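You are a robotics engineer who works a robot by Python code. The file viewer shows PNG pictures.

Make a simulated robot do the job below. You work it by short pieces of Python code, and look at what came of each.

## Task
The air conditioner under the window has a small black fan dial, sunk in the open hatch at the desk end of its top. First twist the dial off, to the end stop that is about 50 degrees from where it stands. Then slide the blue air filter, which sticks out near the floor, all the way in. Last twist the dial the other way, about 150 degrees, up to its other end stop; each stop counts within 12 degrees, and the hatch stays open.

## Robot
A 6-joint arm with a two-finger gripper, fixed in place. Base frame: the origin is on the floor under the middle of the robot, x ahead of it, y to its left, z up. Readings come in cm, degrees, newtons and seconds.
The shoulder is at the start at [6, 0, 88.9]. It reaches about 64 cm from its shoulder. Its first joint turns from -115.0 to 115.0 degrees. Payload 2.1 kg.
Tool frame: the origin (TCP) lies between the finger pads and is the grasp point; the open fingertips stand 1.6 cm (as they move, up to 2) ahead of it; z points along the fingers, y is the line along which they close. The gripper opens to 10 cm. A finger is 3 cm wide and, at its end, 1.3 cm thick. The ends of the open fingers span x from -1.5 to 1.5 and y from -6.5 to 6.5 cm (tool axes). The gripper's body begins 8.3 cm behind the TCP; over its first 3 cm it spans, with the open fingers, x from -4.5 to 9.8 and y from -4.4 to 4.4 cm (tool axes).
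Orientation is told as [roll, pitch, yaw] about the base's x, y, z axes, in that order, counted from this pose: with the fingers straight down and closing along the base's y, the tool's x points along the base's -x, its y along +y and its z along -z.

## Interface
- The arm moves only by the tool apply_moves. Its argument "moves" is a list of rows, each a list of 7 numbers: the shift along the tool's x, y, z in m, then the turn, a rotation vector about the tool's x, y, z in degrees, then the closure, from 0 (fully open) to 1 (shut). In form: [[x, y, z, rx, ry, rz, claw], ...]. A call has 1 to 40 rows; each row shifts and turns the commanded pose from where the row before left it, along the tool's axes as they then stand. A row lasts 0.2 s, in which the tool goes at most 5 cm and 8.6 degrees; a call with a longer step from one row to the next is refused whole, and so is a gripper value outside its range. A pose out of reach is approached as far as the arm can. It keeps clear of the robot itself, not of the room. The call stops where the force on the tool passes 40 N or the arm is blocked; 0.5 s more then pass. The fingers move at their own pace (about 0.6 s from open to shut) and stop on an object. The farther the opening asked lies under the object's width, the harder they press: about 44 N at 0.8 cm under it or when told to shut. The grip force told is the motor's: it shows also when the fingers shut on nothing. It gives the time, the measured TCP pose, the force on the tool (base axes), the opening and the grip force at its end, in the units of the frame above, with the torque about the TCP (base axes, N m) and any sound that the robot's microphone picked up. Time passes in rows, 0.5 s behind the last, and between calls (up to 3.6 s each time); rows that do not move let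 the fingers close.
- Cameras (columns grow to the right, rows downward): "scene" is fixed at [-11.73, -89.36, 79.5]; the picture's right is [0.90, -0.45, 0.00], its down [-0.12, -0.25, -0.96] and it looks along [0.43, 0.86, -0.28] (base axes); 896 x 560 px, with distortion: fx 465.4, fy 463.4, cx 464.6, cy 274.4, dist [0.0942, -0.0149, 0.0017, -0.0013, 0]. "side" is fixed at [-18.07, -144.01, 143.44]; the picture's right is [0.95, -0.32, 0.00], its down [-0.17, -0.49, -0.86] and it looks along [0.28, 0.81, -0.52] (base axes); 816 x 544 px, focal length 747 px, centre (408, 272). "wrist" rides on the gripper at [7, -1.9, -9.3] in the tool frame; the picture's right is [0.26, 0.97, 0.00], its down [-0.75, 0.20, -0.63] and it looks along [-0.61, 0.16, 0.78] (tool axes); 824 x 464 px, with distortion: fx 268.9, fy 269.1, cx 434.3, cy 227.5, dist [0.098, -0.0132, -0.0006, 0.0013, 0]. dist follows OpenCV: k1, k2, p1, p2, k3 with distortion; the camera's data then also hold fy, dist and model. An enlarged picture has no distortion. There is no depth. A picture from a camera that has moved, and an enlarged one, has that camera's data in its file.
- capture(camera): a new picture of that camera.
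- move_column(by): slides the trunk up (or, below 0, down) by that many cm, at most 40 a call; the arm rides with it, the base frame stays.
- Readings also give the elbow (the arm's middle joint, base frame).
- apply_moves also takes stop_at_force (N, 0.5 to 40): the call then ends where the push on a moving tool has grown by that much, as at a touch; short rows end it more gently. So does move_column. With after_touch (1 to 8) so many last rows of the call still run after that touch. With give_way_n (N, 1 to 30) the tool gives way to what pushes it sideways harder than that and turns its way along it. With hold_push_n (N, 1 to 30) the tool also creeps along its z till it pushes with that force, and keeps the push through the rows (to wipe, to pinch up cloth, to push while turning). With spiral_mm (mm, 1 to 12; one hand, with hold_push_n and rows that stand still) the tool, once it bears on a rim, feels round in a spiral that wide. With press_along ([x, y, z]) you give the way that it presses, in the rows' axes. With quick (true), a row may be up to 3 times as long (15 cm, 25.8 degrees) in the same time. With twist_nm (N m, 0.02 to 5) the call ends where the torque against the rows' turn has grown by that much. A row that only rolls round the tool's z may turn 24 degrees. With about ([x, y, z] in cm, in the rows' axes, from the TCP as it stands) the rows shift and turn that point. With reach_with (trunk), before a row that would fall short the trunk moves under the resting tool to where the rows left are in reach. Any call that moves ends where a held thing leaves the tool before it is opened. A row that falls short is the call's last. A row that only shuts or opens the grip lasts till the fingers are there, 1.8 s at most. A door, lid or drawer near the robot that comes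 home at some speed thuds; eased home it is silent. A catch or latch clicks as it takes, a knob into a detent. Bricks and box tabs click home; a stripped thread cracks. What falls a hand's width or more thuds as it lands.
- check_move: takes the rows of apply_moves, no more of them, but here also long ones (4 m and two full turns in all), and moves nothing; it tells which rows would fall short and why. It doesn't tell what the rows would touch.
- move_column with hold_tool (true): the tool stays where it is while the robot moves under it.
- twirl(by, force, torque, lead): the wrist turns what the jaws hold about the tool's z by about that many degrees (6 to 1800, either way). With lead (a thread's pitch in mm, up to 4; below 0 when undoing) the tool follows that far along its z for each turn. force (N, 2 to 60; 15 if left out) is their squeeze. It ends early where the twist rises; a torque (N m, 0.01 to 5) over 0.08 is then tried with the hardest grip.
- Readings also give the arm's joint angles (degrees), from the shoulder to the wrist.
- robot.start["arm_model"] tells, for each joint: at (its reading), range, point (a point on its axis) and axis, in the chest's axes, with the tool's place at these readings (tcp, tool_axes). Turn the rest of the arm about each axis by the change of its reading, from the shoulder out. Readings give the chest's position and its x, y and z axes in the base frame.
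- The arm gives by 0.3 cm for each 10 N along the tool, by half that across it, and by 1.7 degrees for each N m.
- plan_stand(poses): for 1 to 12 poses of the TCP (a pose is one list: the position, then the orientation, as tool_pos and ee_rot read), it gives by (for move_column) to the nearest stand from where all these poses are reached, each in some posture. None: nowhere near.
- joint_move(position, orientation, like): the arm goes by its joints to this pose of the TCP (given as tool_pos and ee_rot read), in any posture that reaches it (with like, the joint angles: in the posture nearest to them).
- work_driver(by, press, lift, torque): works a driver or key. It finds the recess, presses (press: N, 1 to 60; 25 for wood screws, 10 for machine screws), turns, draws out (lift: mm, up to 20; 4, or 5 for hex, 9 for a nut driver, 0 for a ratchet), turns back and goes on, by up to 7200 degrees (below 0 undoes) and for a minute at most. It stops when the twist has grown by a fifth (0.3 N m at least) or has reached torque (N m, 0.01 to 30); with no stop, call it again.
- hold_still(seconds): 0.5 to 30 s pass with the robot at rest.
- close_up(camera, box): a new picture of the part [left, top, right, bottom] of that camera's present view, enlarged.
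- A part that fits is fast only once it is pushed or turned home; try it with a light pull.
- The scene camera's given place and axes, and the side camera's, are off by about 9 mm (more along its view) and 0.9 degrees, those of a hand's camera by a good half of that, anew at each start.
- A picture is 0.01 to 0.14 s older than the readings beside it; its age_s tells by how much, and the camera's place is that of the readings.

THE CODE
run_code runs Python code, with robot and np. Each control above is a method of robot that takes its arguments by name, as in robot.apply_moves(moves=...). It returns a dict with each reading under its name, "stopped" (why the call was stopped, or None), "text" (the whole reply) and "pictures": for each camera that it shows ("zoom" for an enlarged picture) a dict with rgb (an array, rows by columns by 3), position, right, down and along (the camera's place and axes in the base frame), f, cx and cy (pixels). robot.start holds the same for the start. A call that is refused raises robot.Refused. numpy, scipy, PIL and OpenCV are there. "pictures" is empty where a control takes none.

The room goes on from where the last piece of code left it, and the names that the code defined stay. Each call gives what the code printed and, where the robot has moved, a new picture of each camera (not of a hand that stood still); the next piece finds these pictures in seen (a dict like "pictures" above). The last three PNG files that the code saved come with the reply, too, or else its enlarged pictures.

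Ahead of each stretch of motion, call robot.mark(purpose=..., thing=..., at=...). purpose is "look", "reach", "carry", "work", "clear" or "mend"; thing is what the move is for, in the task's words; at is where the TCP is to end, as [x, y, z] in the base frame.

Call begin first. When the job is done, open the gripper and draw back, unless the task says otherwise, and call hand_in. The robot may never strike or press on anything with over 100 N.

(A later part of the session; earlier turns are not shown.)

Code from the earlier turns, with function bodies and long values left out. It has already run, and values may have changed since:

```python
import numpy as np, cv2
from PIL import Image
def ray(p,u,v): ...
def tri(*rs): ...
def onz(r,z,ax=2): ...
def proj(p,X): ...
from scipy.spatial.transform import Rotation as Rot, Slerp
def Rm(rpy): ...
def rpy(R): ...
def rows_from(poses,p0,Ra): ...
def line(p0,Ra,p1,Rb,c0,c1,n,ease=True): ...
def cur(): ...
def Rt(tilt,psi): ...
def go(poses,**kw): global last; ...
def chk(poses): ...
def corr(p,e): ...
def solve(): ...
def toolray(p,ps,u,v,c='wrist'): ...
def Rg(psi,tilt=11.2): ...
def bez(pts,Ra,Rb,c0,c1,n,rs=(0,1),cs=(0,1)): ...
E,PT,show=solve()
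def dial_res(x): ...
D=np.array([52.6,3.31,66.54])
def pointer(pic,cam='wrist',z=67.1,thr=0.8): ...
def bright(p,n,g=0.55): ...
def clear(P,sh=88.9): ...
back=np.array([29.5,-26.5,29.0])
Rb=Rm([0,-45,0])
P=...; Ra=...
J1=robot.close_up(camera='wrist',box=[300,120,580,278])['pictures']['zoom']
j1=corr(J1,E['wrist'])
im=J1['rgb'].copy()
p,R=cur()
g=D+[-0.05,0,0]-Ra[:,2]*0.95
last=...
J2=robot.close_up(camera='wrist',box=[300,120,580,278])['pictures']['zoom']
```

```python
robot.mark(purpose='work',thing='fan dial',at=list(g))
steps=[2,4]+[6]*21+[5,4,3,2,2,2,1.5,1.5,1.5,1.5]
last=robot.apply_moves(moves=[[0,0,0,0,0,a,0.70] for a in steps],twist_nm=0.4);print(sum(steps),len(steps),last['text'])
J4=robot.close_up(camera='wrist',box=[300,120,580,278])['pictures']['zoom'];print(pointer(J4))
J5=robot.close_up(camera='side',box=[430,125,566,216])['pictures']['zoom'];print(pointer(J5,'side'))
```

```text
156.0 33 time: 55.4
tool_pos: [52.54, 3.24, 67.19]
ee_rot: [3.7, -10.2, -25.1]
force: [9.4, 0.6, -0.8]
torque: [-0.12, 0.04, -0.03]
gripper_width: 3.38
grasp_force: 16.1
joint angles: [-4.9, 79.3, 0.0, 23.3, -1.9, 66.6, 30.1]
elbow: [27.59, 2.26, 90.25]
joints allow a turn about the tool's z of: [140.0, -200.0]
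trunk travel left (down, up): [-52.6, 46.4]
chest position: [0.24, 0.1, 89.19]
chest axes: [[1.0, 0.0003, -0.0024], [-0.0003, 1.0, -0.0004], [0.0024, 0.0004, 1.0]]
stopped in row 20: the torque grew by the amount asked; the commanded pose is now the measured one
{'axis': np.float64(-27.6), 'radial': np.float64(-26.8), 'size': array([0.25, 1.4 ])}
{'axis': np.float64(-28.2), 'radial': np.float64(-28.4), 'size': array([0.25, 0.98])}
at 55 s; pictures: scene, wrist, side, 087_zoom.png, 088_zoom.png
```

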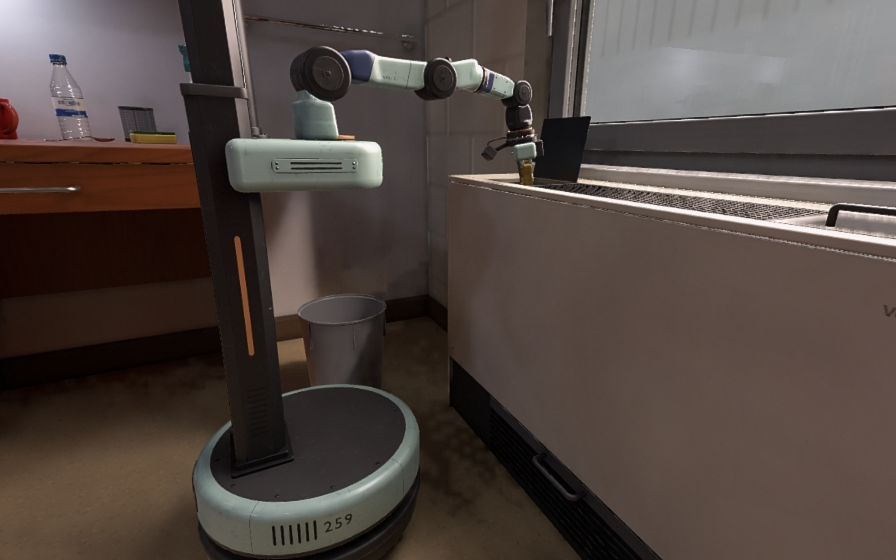

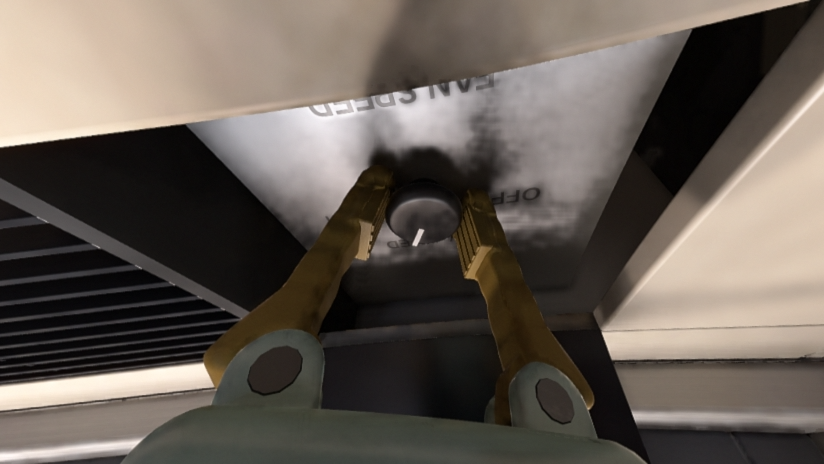

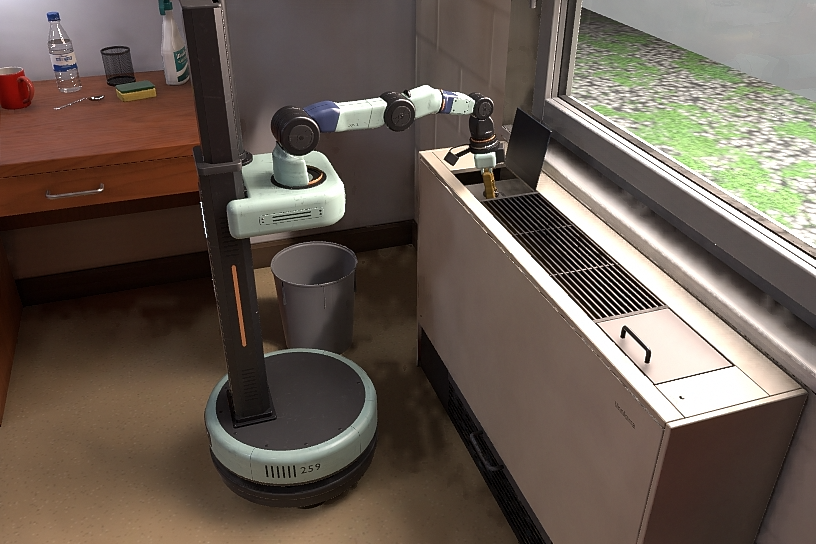

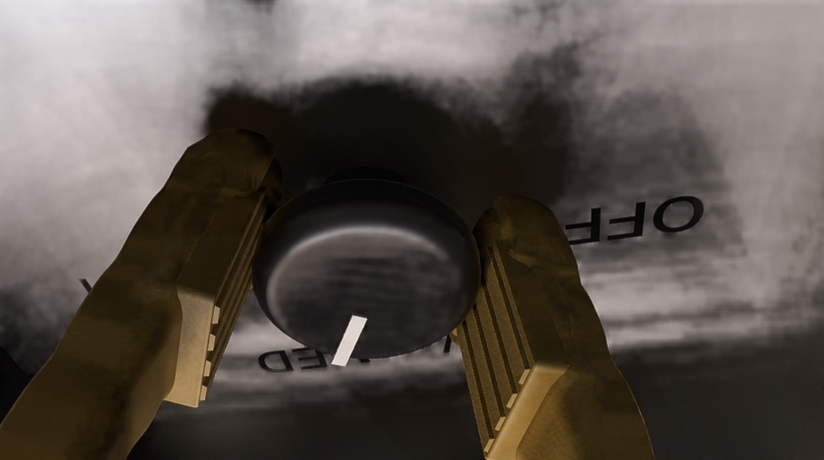

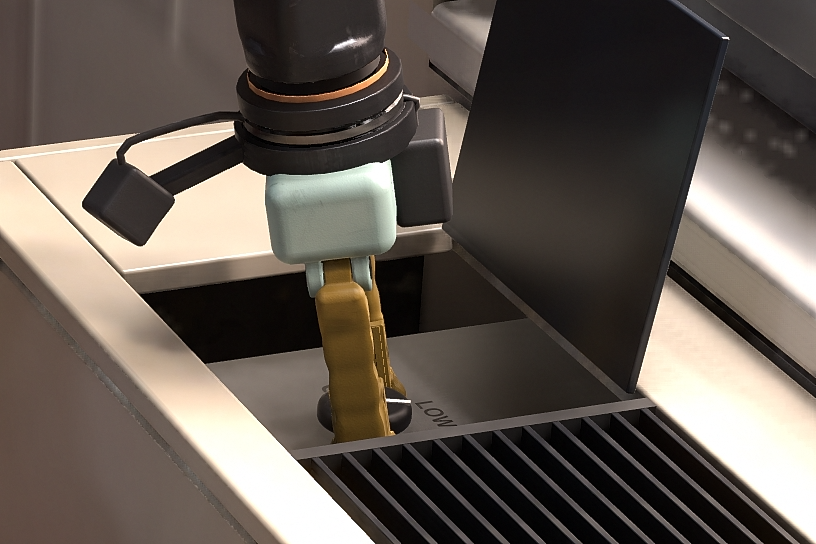

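```python
p,R=cur()
az=lambda Q:np.degrees(np.arctan2(Q[1,1],Q[0,1]))
psi=min(np.arange(-90,-70,0.1),key=lambda a:abs(az(Rg(a,11.6))-(az(R)-50.5)));print(psi)
Re=Rg(psi,11.6);pe=np.array([52.6,3.3,67.3])
steps=np.array([2,3]+[4]*8+[3,2.5,2,1.5,1.5,1,1,1.]);s=np.cumsum(steps)/steps.sum()
sl=Slerp([0,1],Rot.from_matrix([R,Re]))
P=[(p+(pe-p)*t,sl(min(t,1)).as_matrix(),0.70) for t in s]
if chk(P):
    robot.mark(purpose='work',thing='fan dial',at=list(pe))
    go(P,twist_nm=0.4)
J6=robot.close_up(camera='wrist',box=[300,120,580,278])['pictures']['zoom'];print(pointer(J6))
J7=robot.close_up(camera='side',box=[430,125,566,216])['pictures']['zoom'];print(pointer(J7,'side'))
```

```text
-79.20000000000061
every row is in reach
time: 56.8
tool_pos: [52.52, 3.25, 67.18]
ee_rot: [4.0, -10.1, -31.9]
force: [13.4, 2.3, -0.8]
torque: [-0.17, 0.13, -0.02]
gripper_width: 3.38
grasp_force: 16.7
joint angles: [-5.5, 79.4, 0.0, 23.0, -3.1, 67.0, 37.8]
elbow: [27.85, 2.23, 90.02]
joints allow a turn about the tool's z of: [130.0, -210.0]
trunk travel left (down, up): [-52.6, 46.4]
chest position: [0.29, 0.12, 89.18]
chest axes: [[1.0, -0.0002, -0.003], [0.0002, 1.0, -0.0006], [0.003, 0.0006, 1.0]]
stopped in row 3: the torque grew by the amount asked; the commanded pose is now the measured one
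{'axis': np.float64(-34.0), 'radial': np.float64(-40.7), 'size': array([0.25, 1.39])}
{'axis': np.float64(-34.5), 'radial': np.float64(-34.6), 'size': array([0.25, 1.3 ])}
at 57 s; pictures: scene, wrist, side, 092_zoom.png, 093_zoom.png
```

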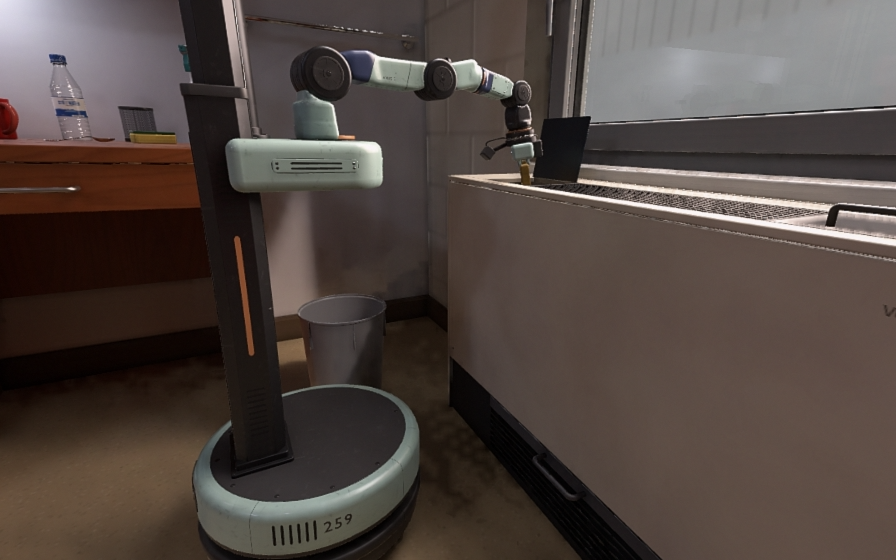

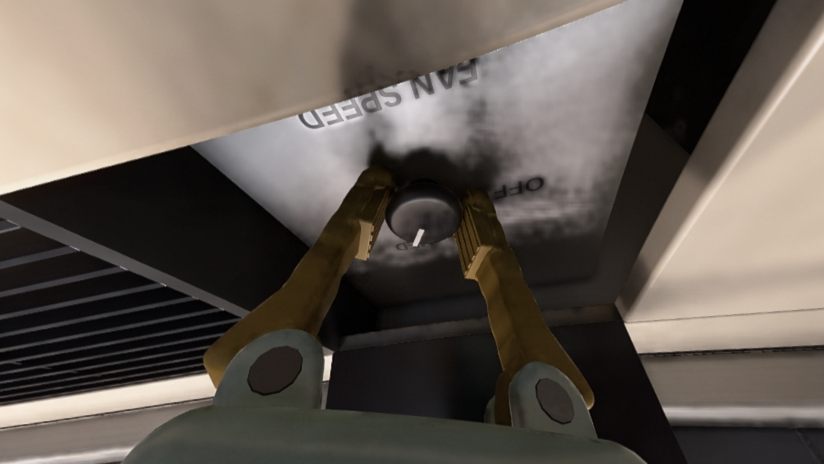

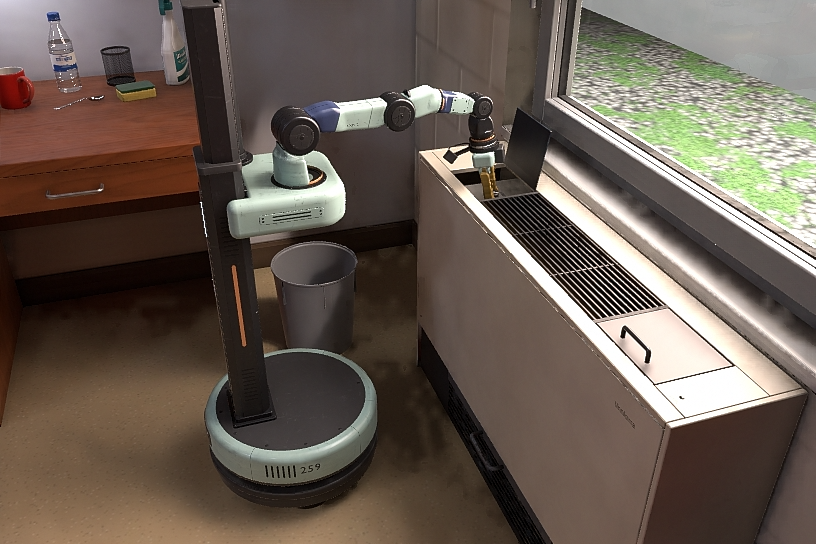

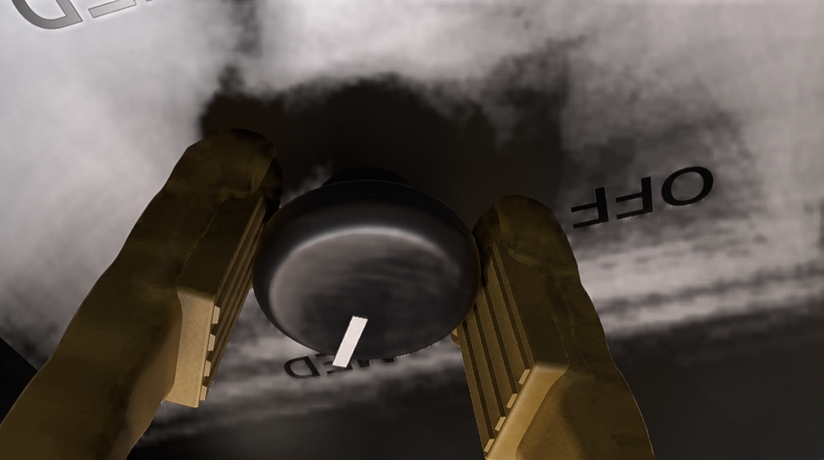

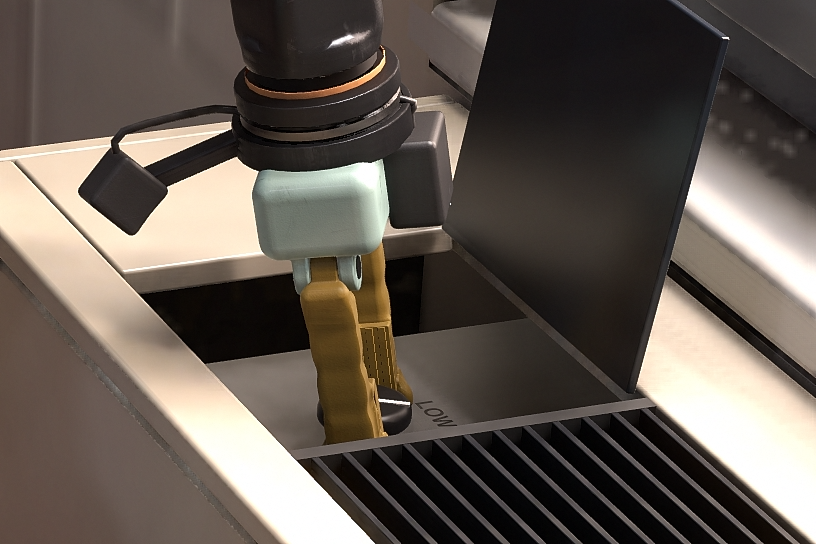

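```python
p,R=cur()
psi=min(np.arange(-90,-70,0.1),key=lambda a:abs(az(Rg(a,11.4))-(az(R)-45)));print(psi)
Re=Rg(psi,11.4);pe=np.array([52.56,3.3,67.35])
steps=np.array([0,0,2,3]+[3.5]*8+[3,2.5,2,1.5,1.5,1.5]);s=np.cumsum(steps)/steps.sum()
sl=Slerp([0,1],Rot.from_matrix([R,Re]))
P=[(p+(pe-p)*t,sl(min(t,1)).as_matrix(),0.669) for t in s]
robot.mark(purpose='work',thing='fan dial',at=list(pe))
go(P,twist_nm=0.4)
J6=robot.close_up(camera='wrist',box=[300,120,580,278])['pictures']['zoom'];print(pointer(J6))
J7=robot.close_up(camera='side',box=[430,125,566,216])['pictures']['zoom'];print(pointer(J7,'side'))
print('hand turned',az(R)-az(cur()[1]))
```

```text
-80.40000000000055
time: 62.3
tool_pos: [52.59, 3.01, 67.13]
ee_rot: [9.2, -4.4, -69.1]
force: [27.3, -1.1, -3.4]
torque: [-0.34, 0.71, 0.18]
gripper_width: 3.52
grasp_force: 9.3
joint angles: [-4.4, 78.9, 0.0, 24.8, -1.7, 65.8, 73.8]
elbow: [27.76, 1.53, 91.29]
joints allow a turn about the tool's z of: [90.0, -240.0]
trunk travel left (down, up): [-53.2, 45.8]
chest position: [0.48, 0.06, 89.51]
chest axes: [[1.0, 0.0008, -0.0062], [-0.0008, 1.0, -0.0004], [0.0062, 0.0004, 1.0]]
stopped in row 15: the torque grew by the amount asked; the commanded pose is now the measured one
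{'axis': np.float64(-72.9), 'radial': np.float64(-70.0), 'size': array([0.25, 1.41])}
{'axis': np.float64(-72.9), 'radial': np.float64(-73.4), 'size': array([0.25, 1.45])}
hand turned 37.1906659296361
at 62 s; pictures: scene, wrist, side, 096_zoom.png, 097_zoom.png
```

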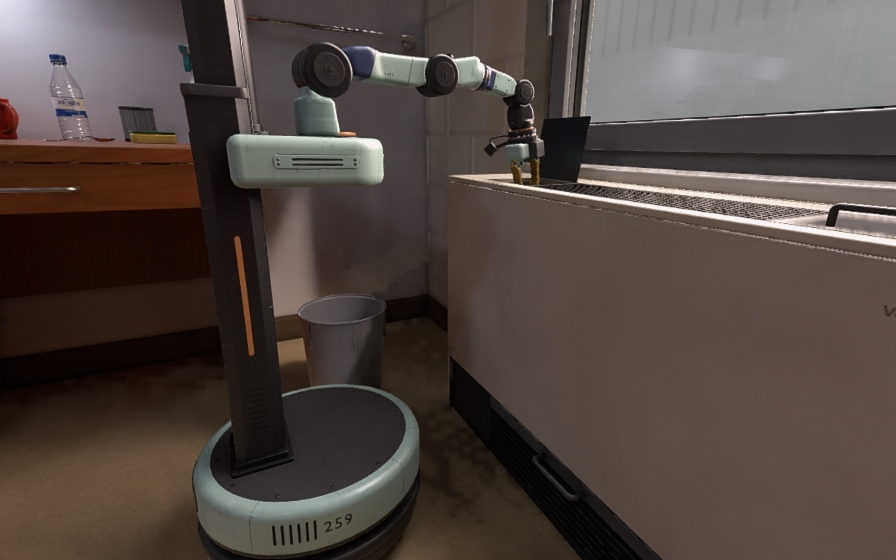

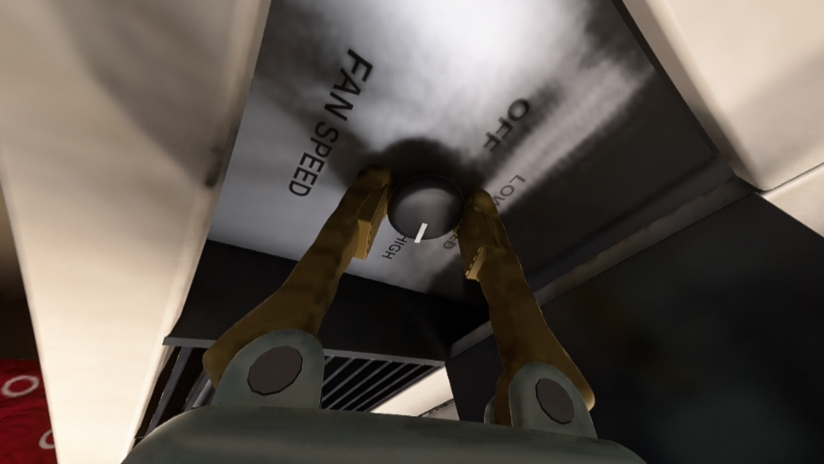

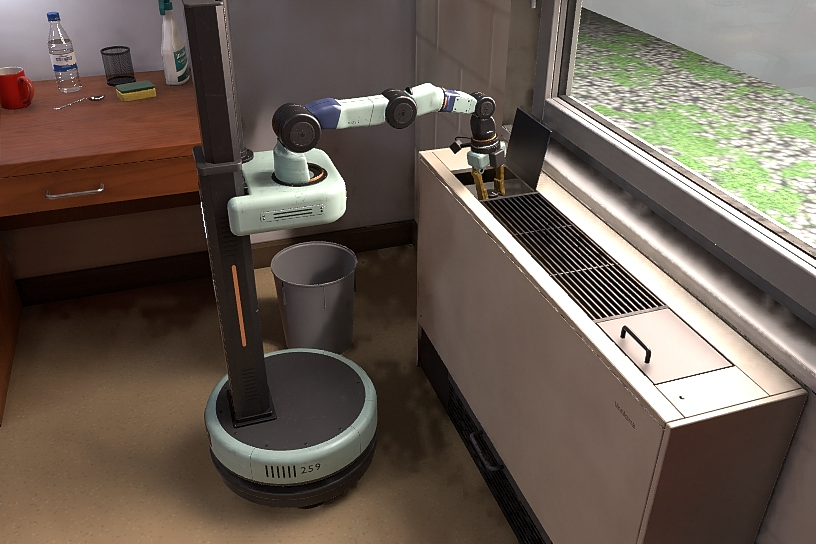

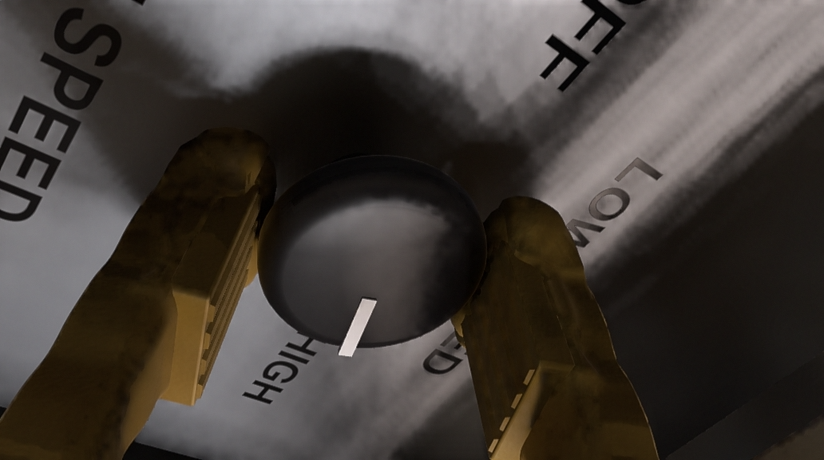

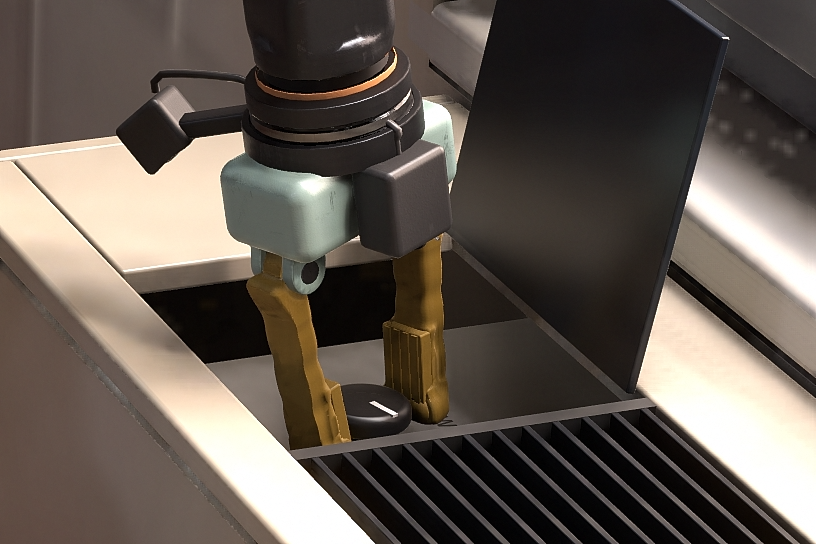

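```python
p,R=cur()
robot.mark(purpose='clear',thing='fan dial',at=[40,2,84])
last=robot.apply_moves(moves=[[0,0,0,0,0,0,0.38]]*2);print(last['text'])
p,R=cur();print('dial in tool',R.T@(D-p))
J6=robot.close_up(camera='wrist',box=[300,120,580,278])['pictures']['zoom'];print(pointer(J6))
```

```text
time: 63.8
tool_pos: [52.13, 2.85, 67.5]
ee_rot: [9.4, -4.6, -69.0]
force: [0.5, 1.1, -0.6]
mean force: [11.73, 1.27, -1.1]
torque: [-0.02, -0.01, 0.02]
gripper_width: 6.2
grasp_force: 0.2
joint angles: [-4.5, 80.3, 0.0, 21.8, -1.9, 67.5, 73.8]
elbow: [27.44, 1.69, 90.31]
joints allow a turn about the tool's z of: [100.0, -240.0]
trunk travel left (down, up): [-53.2, 45.8]
chest position: [-0.03, 0.01, 89.75]
chest axes: [[1.0, -0.0003, 0.0002], [0.0003, 1.0, -0.0001], [-0.0002, 0.0001, 1.0]]
dial in tool [0.33716427 0.44265762 1.02199535]
{'axis': np.float64(-71.9), 'radial': np.float64(-66.0), 'size': array([0.25, 1.41])}
at 64 s; pictures: scene, wrist, side, 100_zoom.png
```

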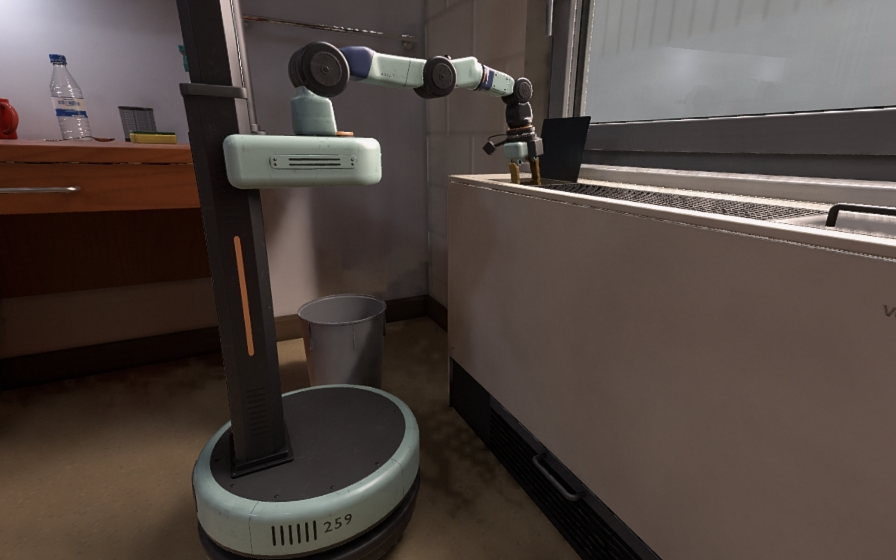

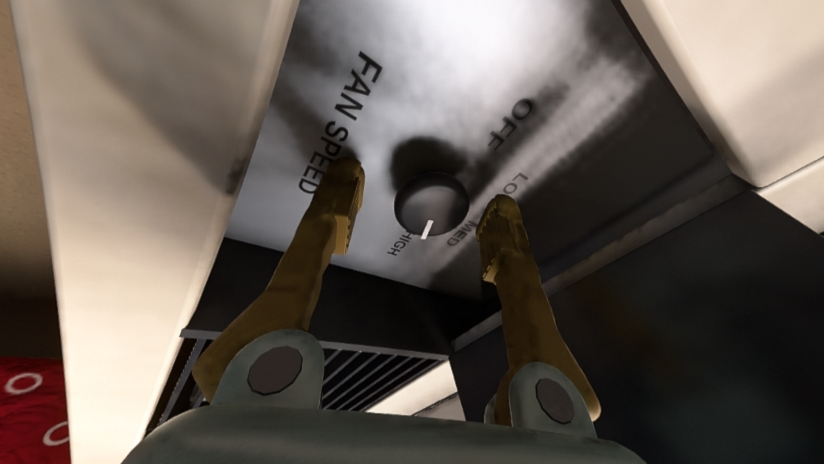

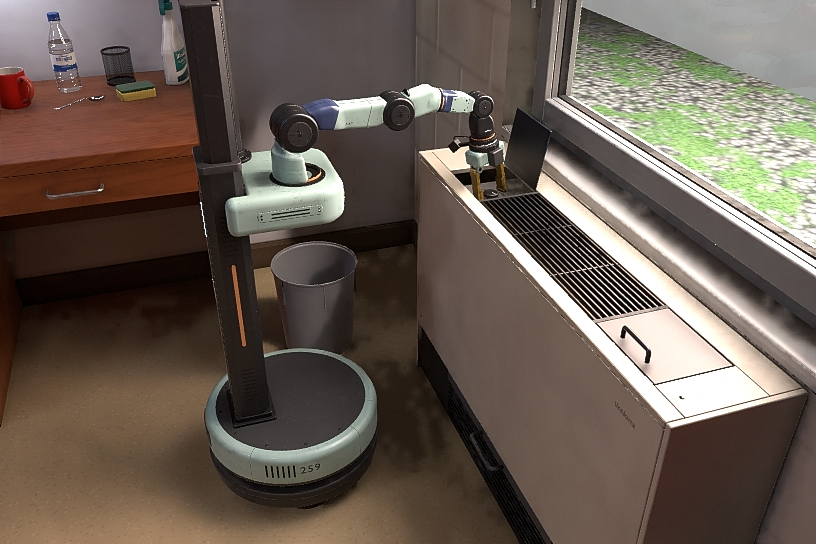

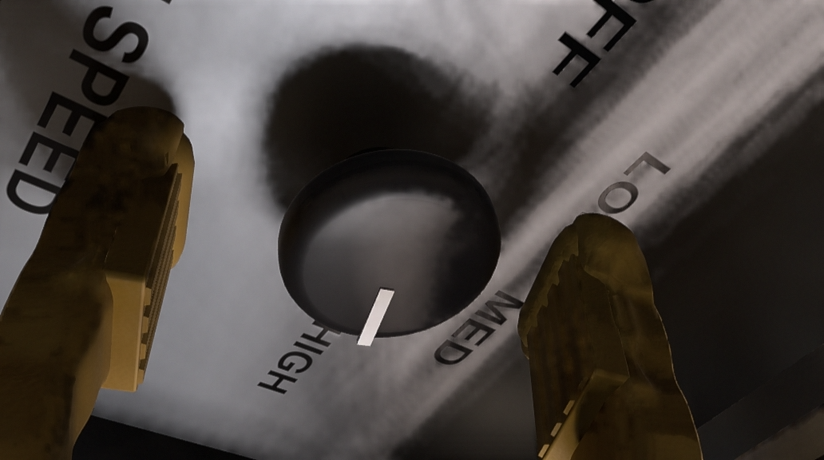

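```python
p,R=cur();end=np.array([39,2,84.])
P=bez([p,p-R[:,2]*13,end],R,R,0.38,0.0,12,cs=(0.45,0.95))
if chk(P):
    robot.mark(purpose='clear',thing='fan dial',at=list(end))
    go(P)
K1=robot.close_up(camera='side',box=[430,125,566,216])['pictures']['zoom'];print(pointer(K1,'side'))
K2=robot.close_up(camera='scene',box=[420,370,724,560])['pictures']['zoom']
Image.fromarray(K1['rgb']).save('k1.png');bright(K2,'k2.png')
```

```text
every row is in reach
time: 66.6
tool_pos: [39.06, 1.93, 83.78]
ee_rot: [10.1, -4.0, -69.3]
force: [0.5, 0.2, 0.4]
torque: [-0.01, 0.0, -0.01]
gripper_width: 10.01
grasp_force: 0.1
joint angles: [-4.2, 16.5, 0.0, 94.3, -1.2, 58.4, 73.7]
elbow: [14.78, 0.43, 109.66]
joints allow a turn about the tool's z of: [100.0, -240.0]
trunk travel left (down, up): [-53.2, 45.8]
chest position: [0.01, 0.0, 89.75]
chest axes: [[1.0, 0.0, 0.0], [0.0, 1.0, -0.0001], [0.0, 0.0001, 1.0]]
{'axis': np.float64(-72.4), 'radial': np.float64(-72.4), 'size': array([0.26, 1.48])}
at 67 s; pictures: scene, wrist, side, k1.png, k2.png
```

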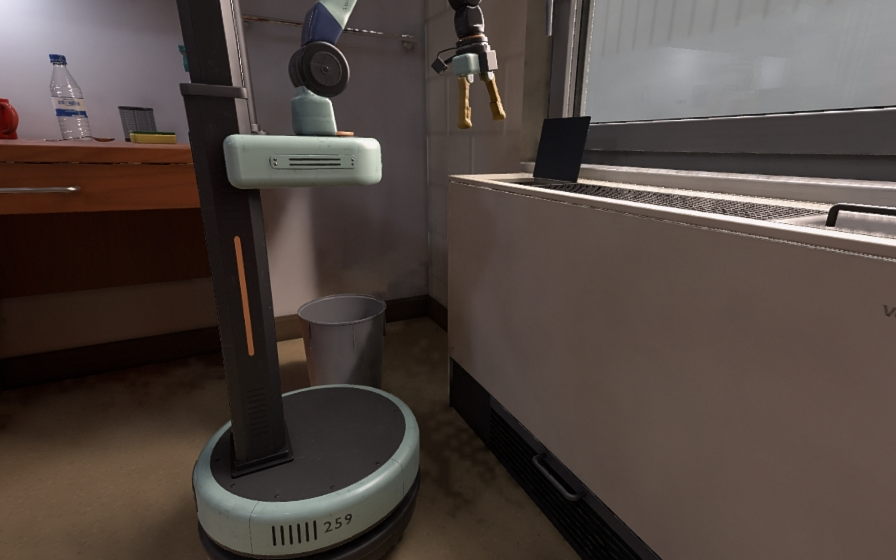

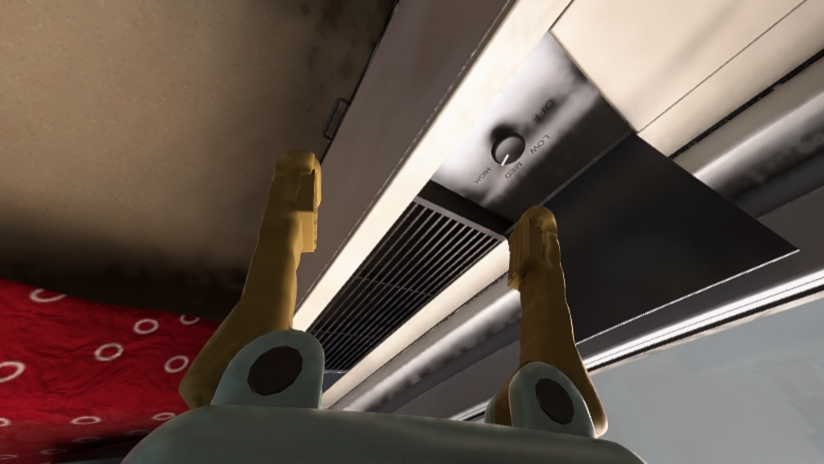

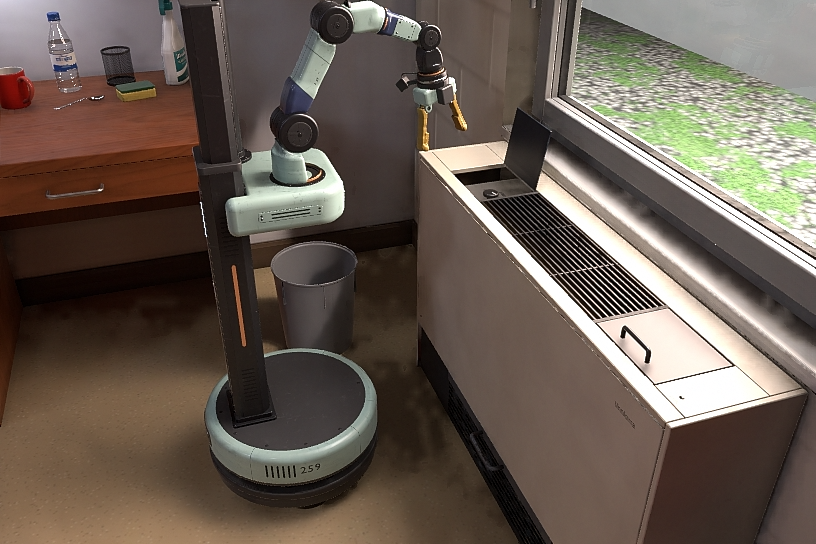

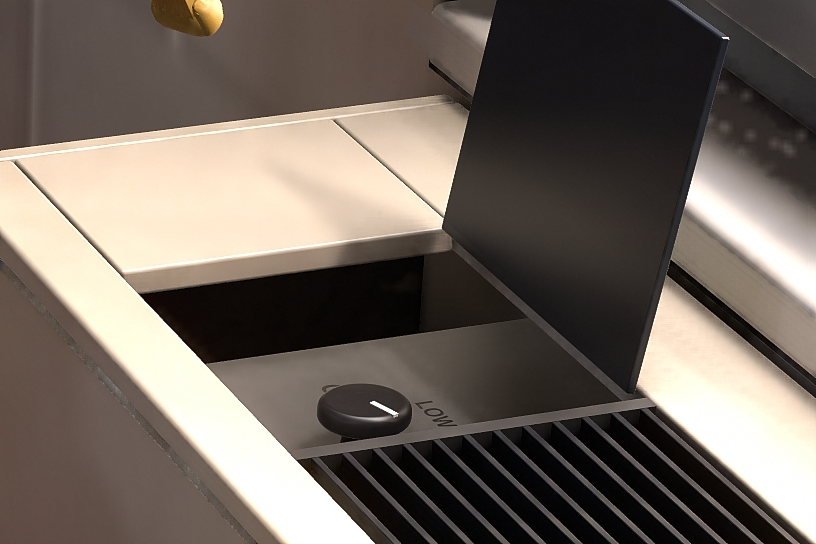

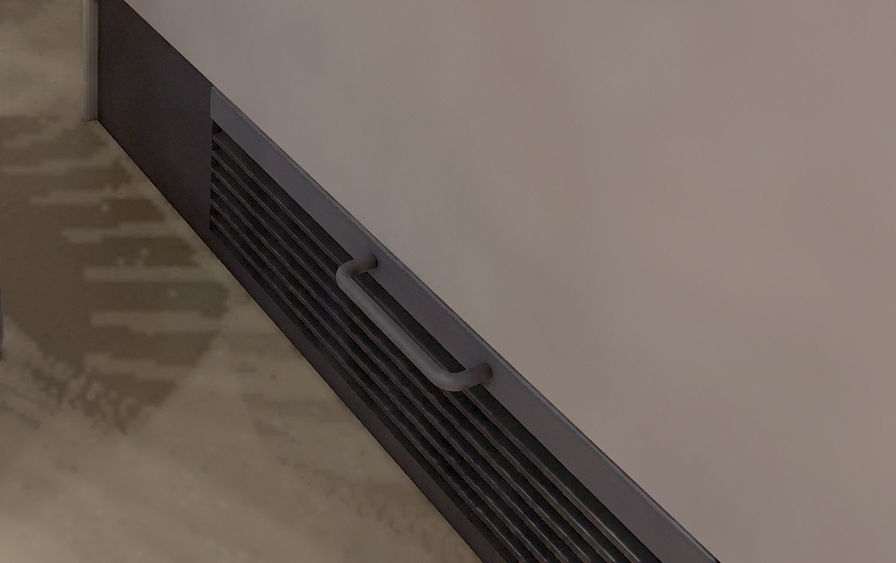

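Request:
hand_in()

```text
Handed in.
```

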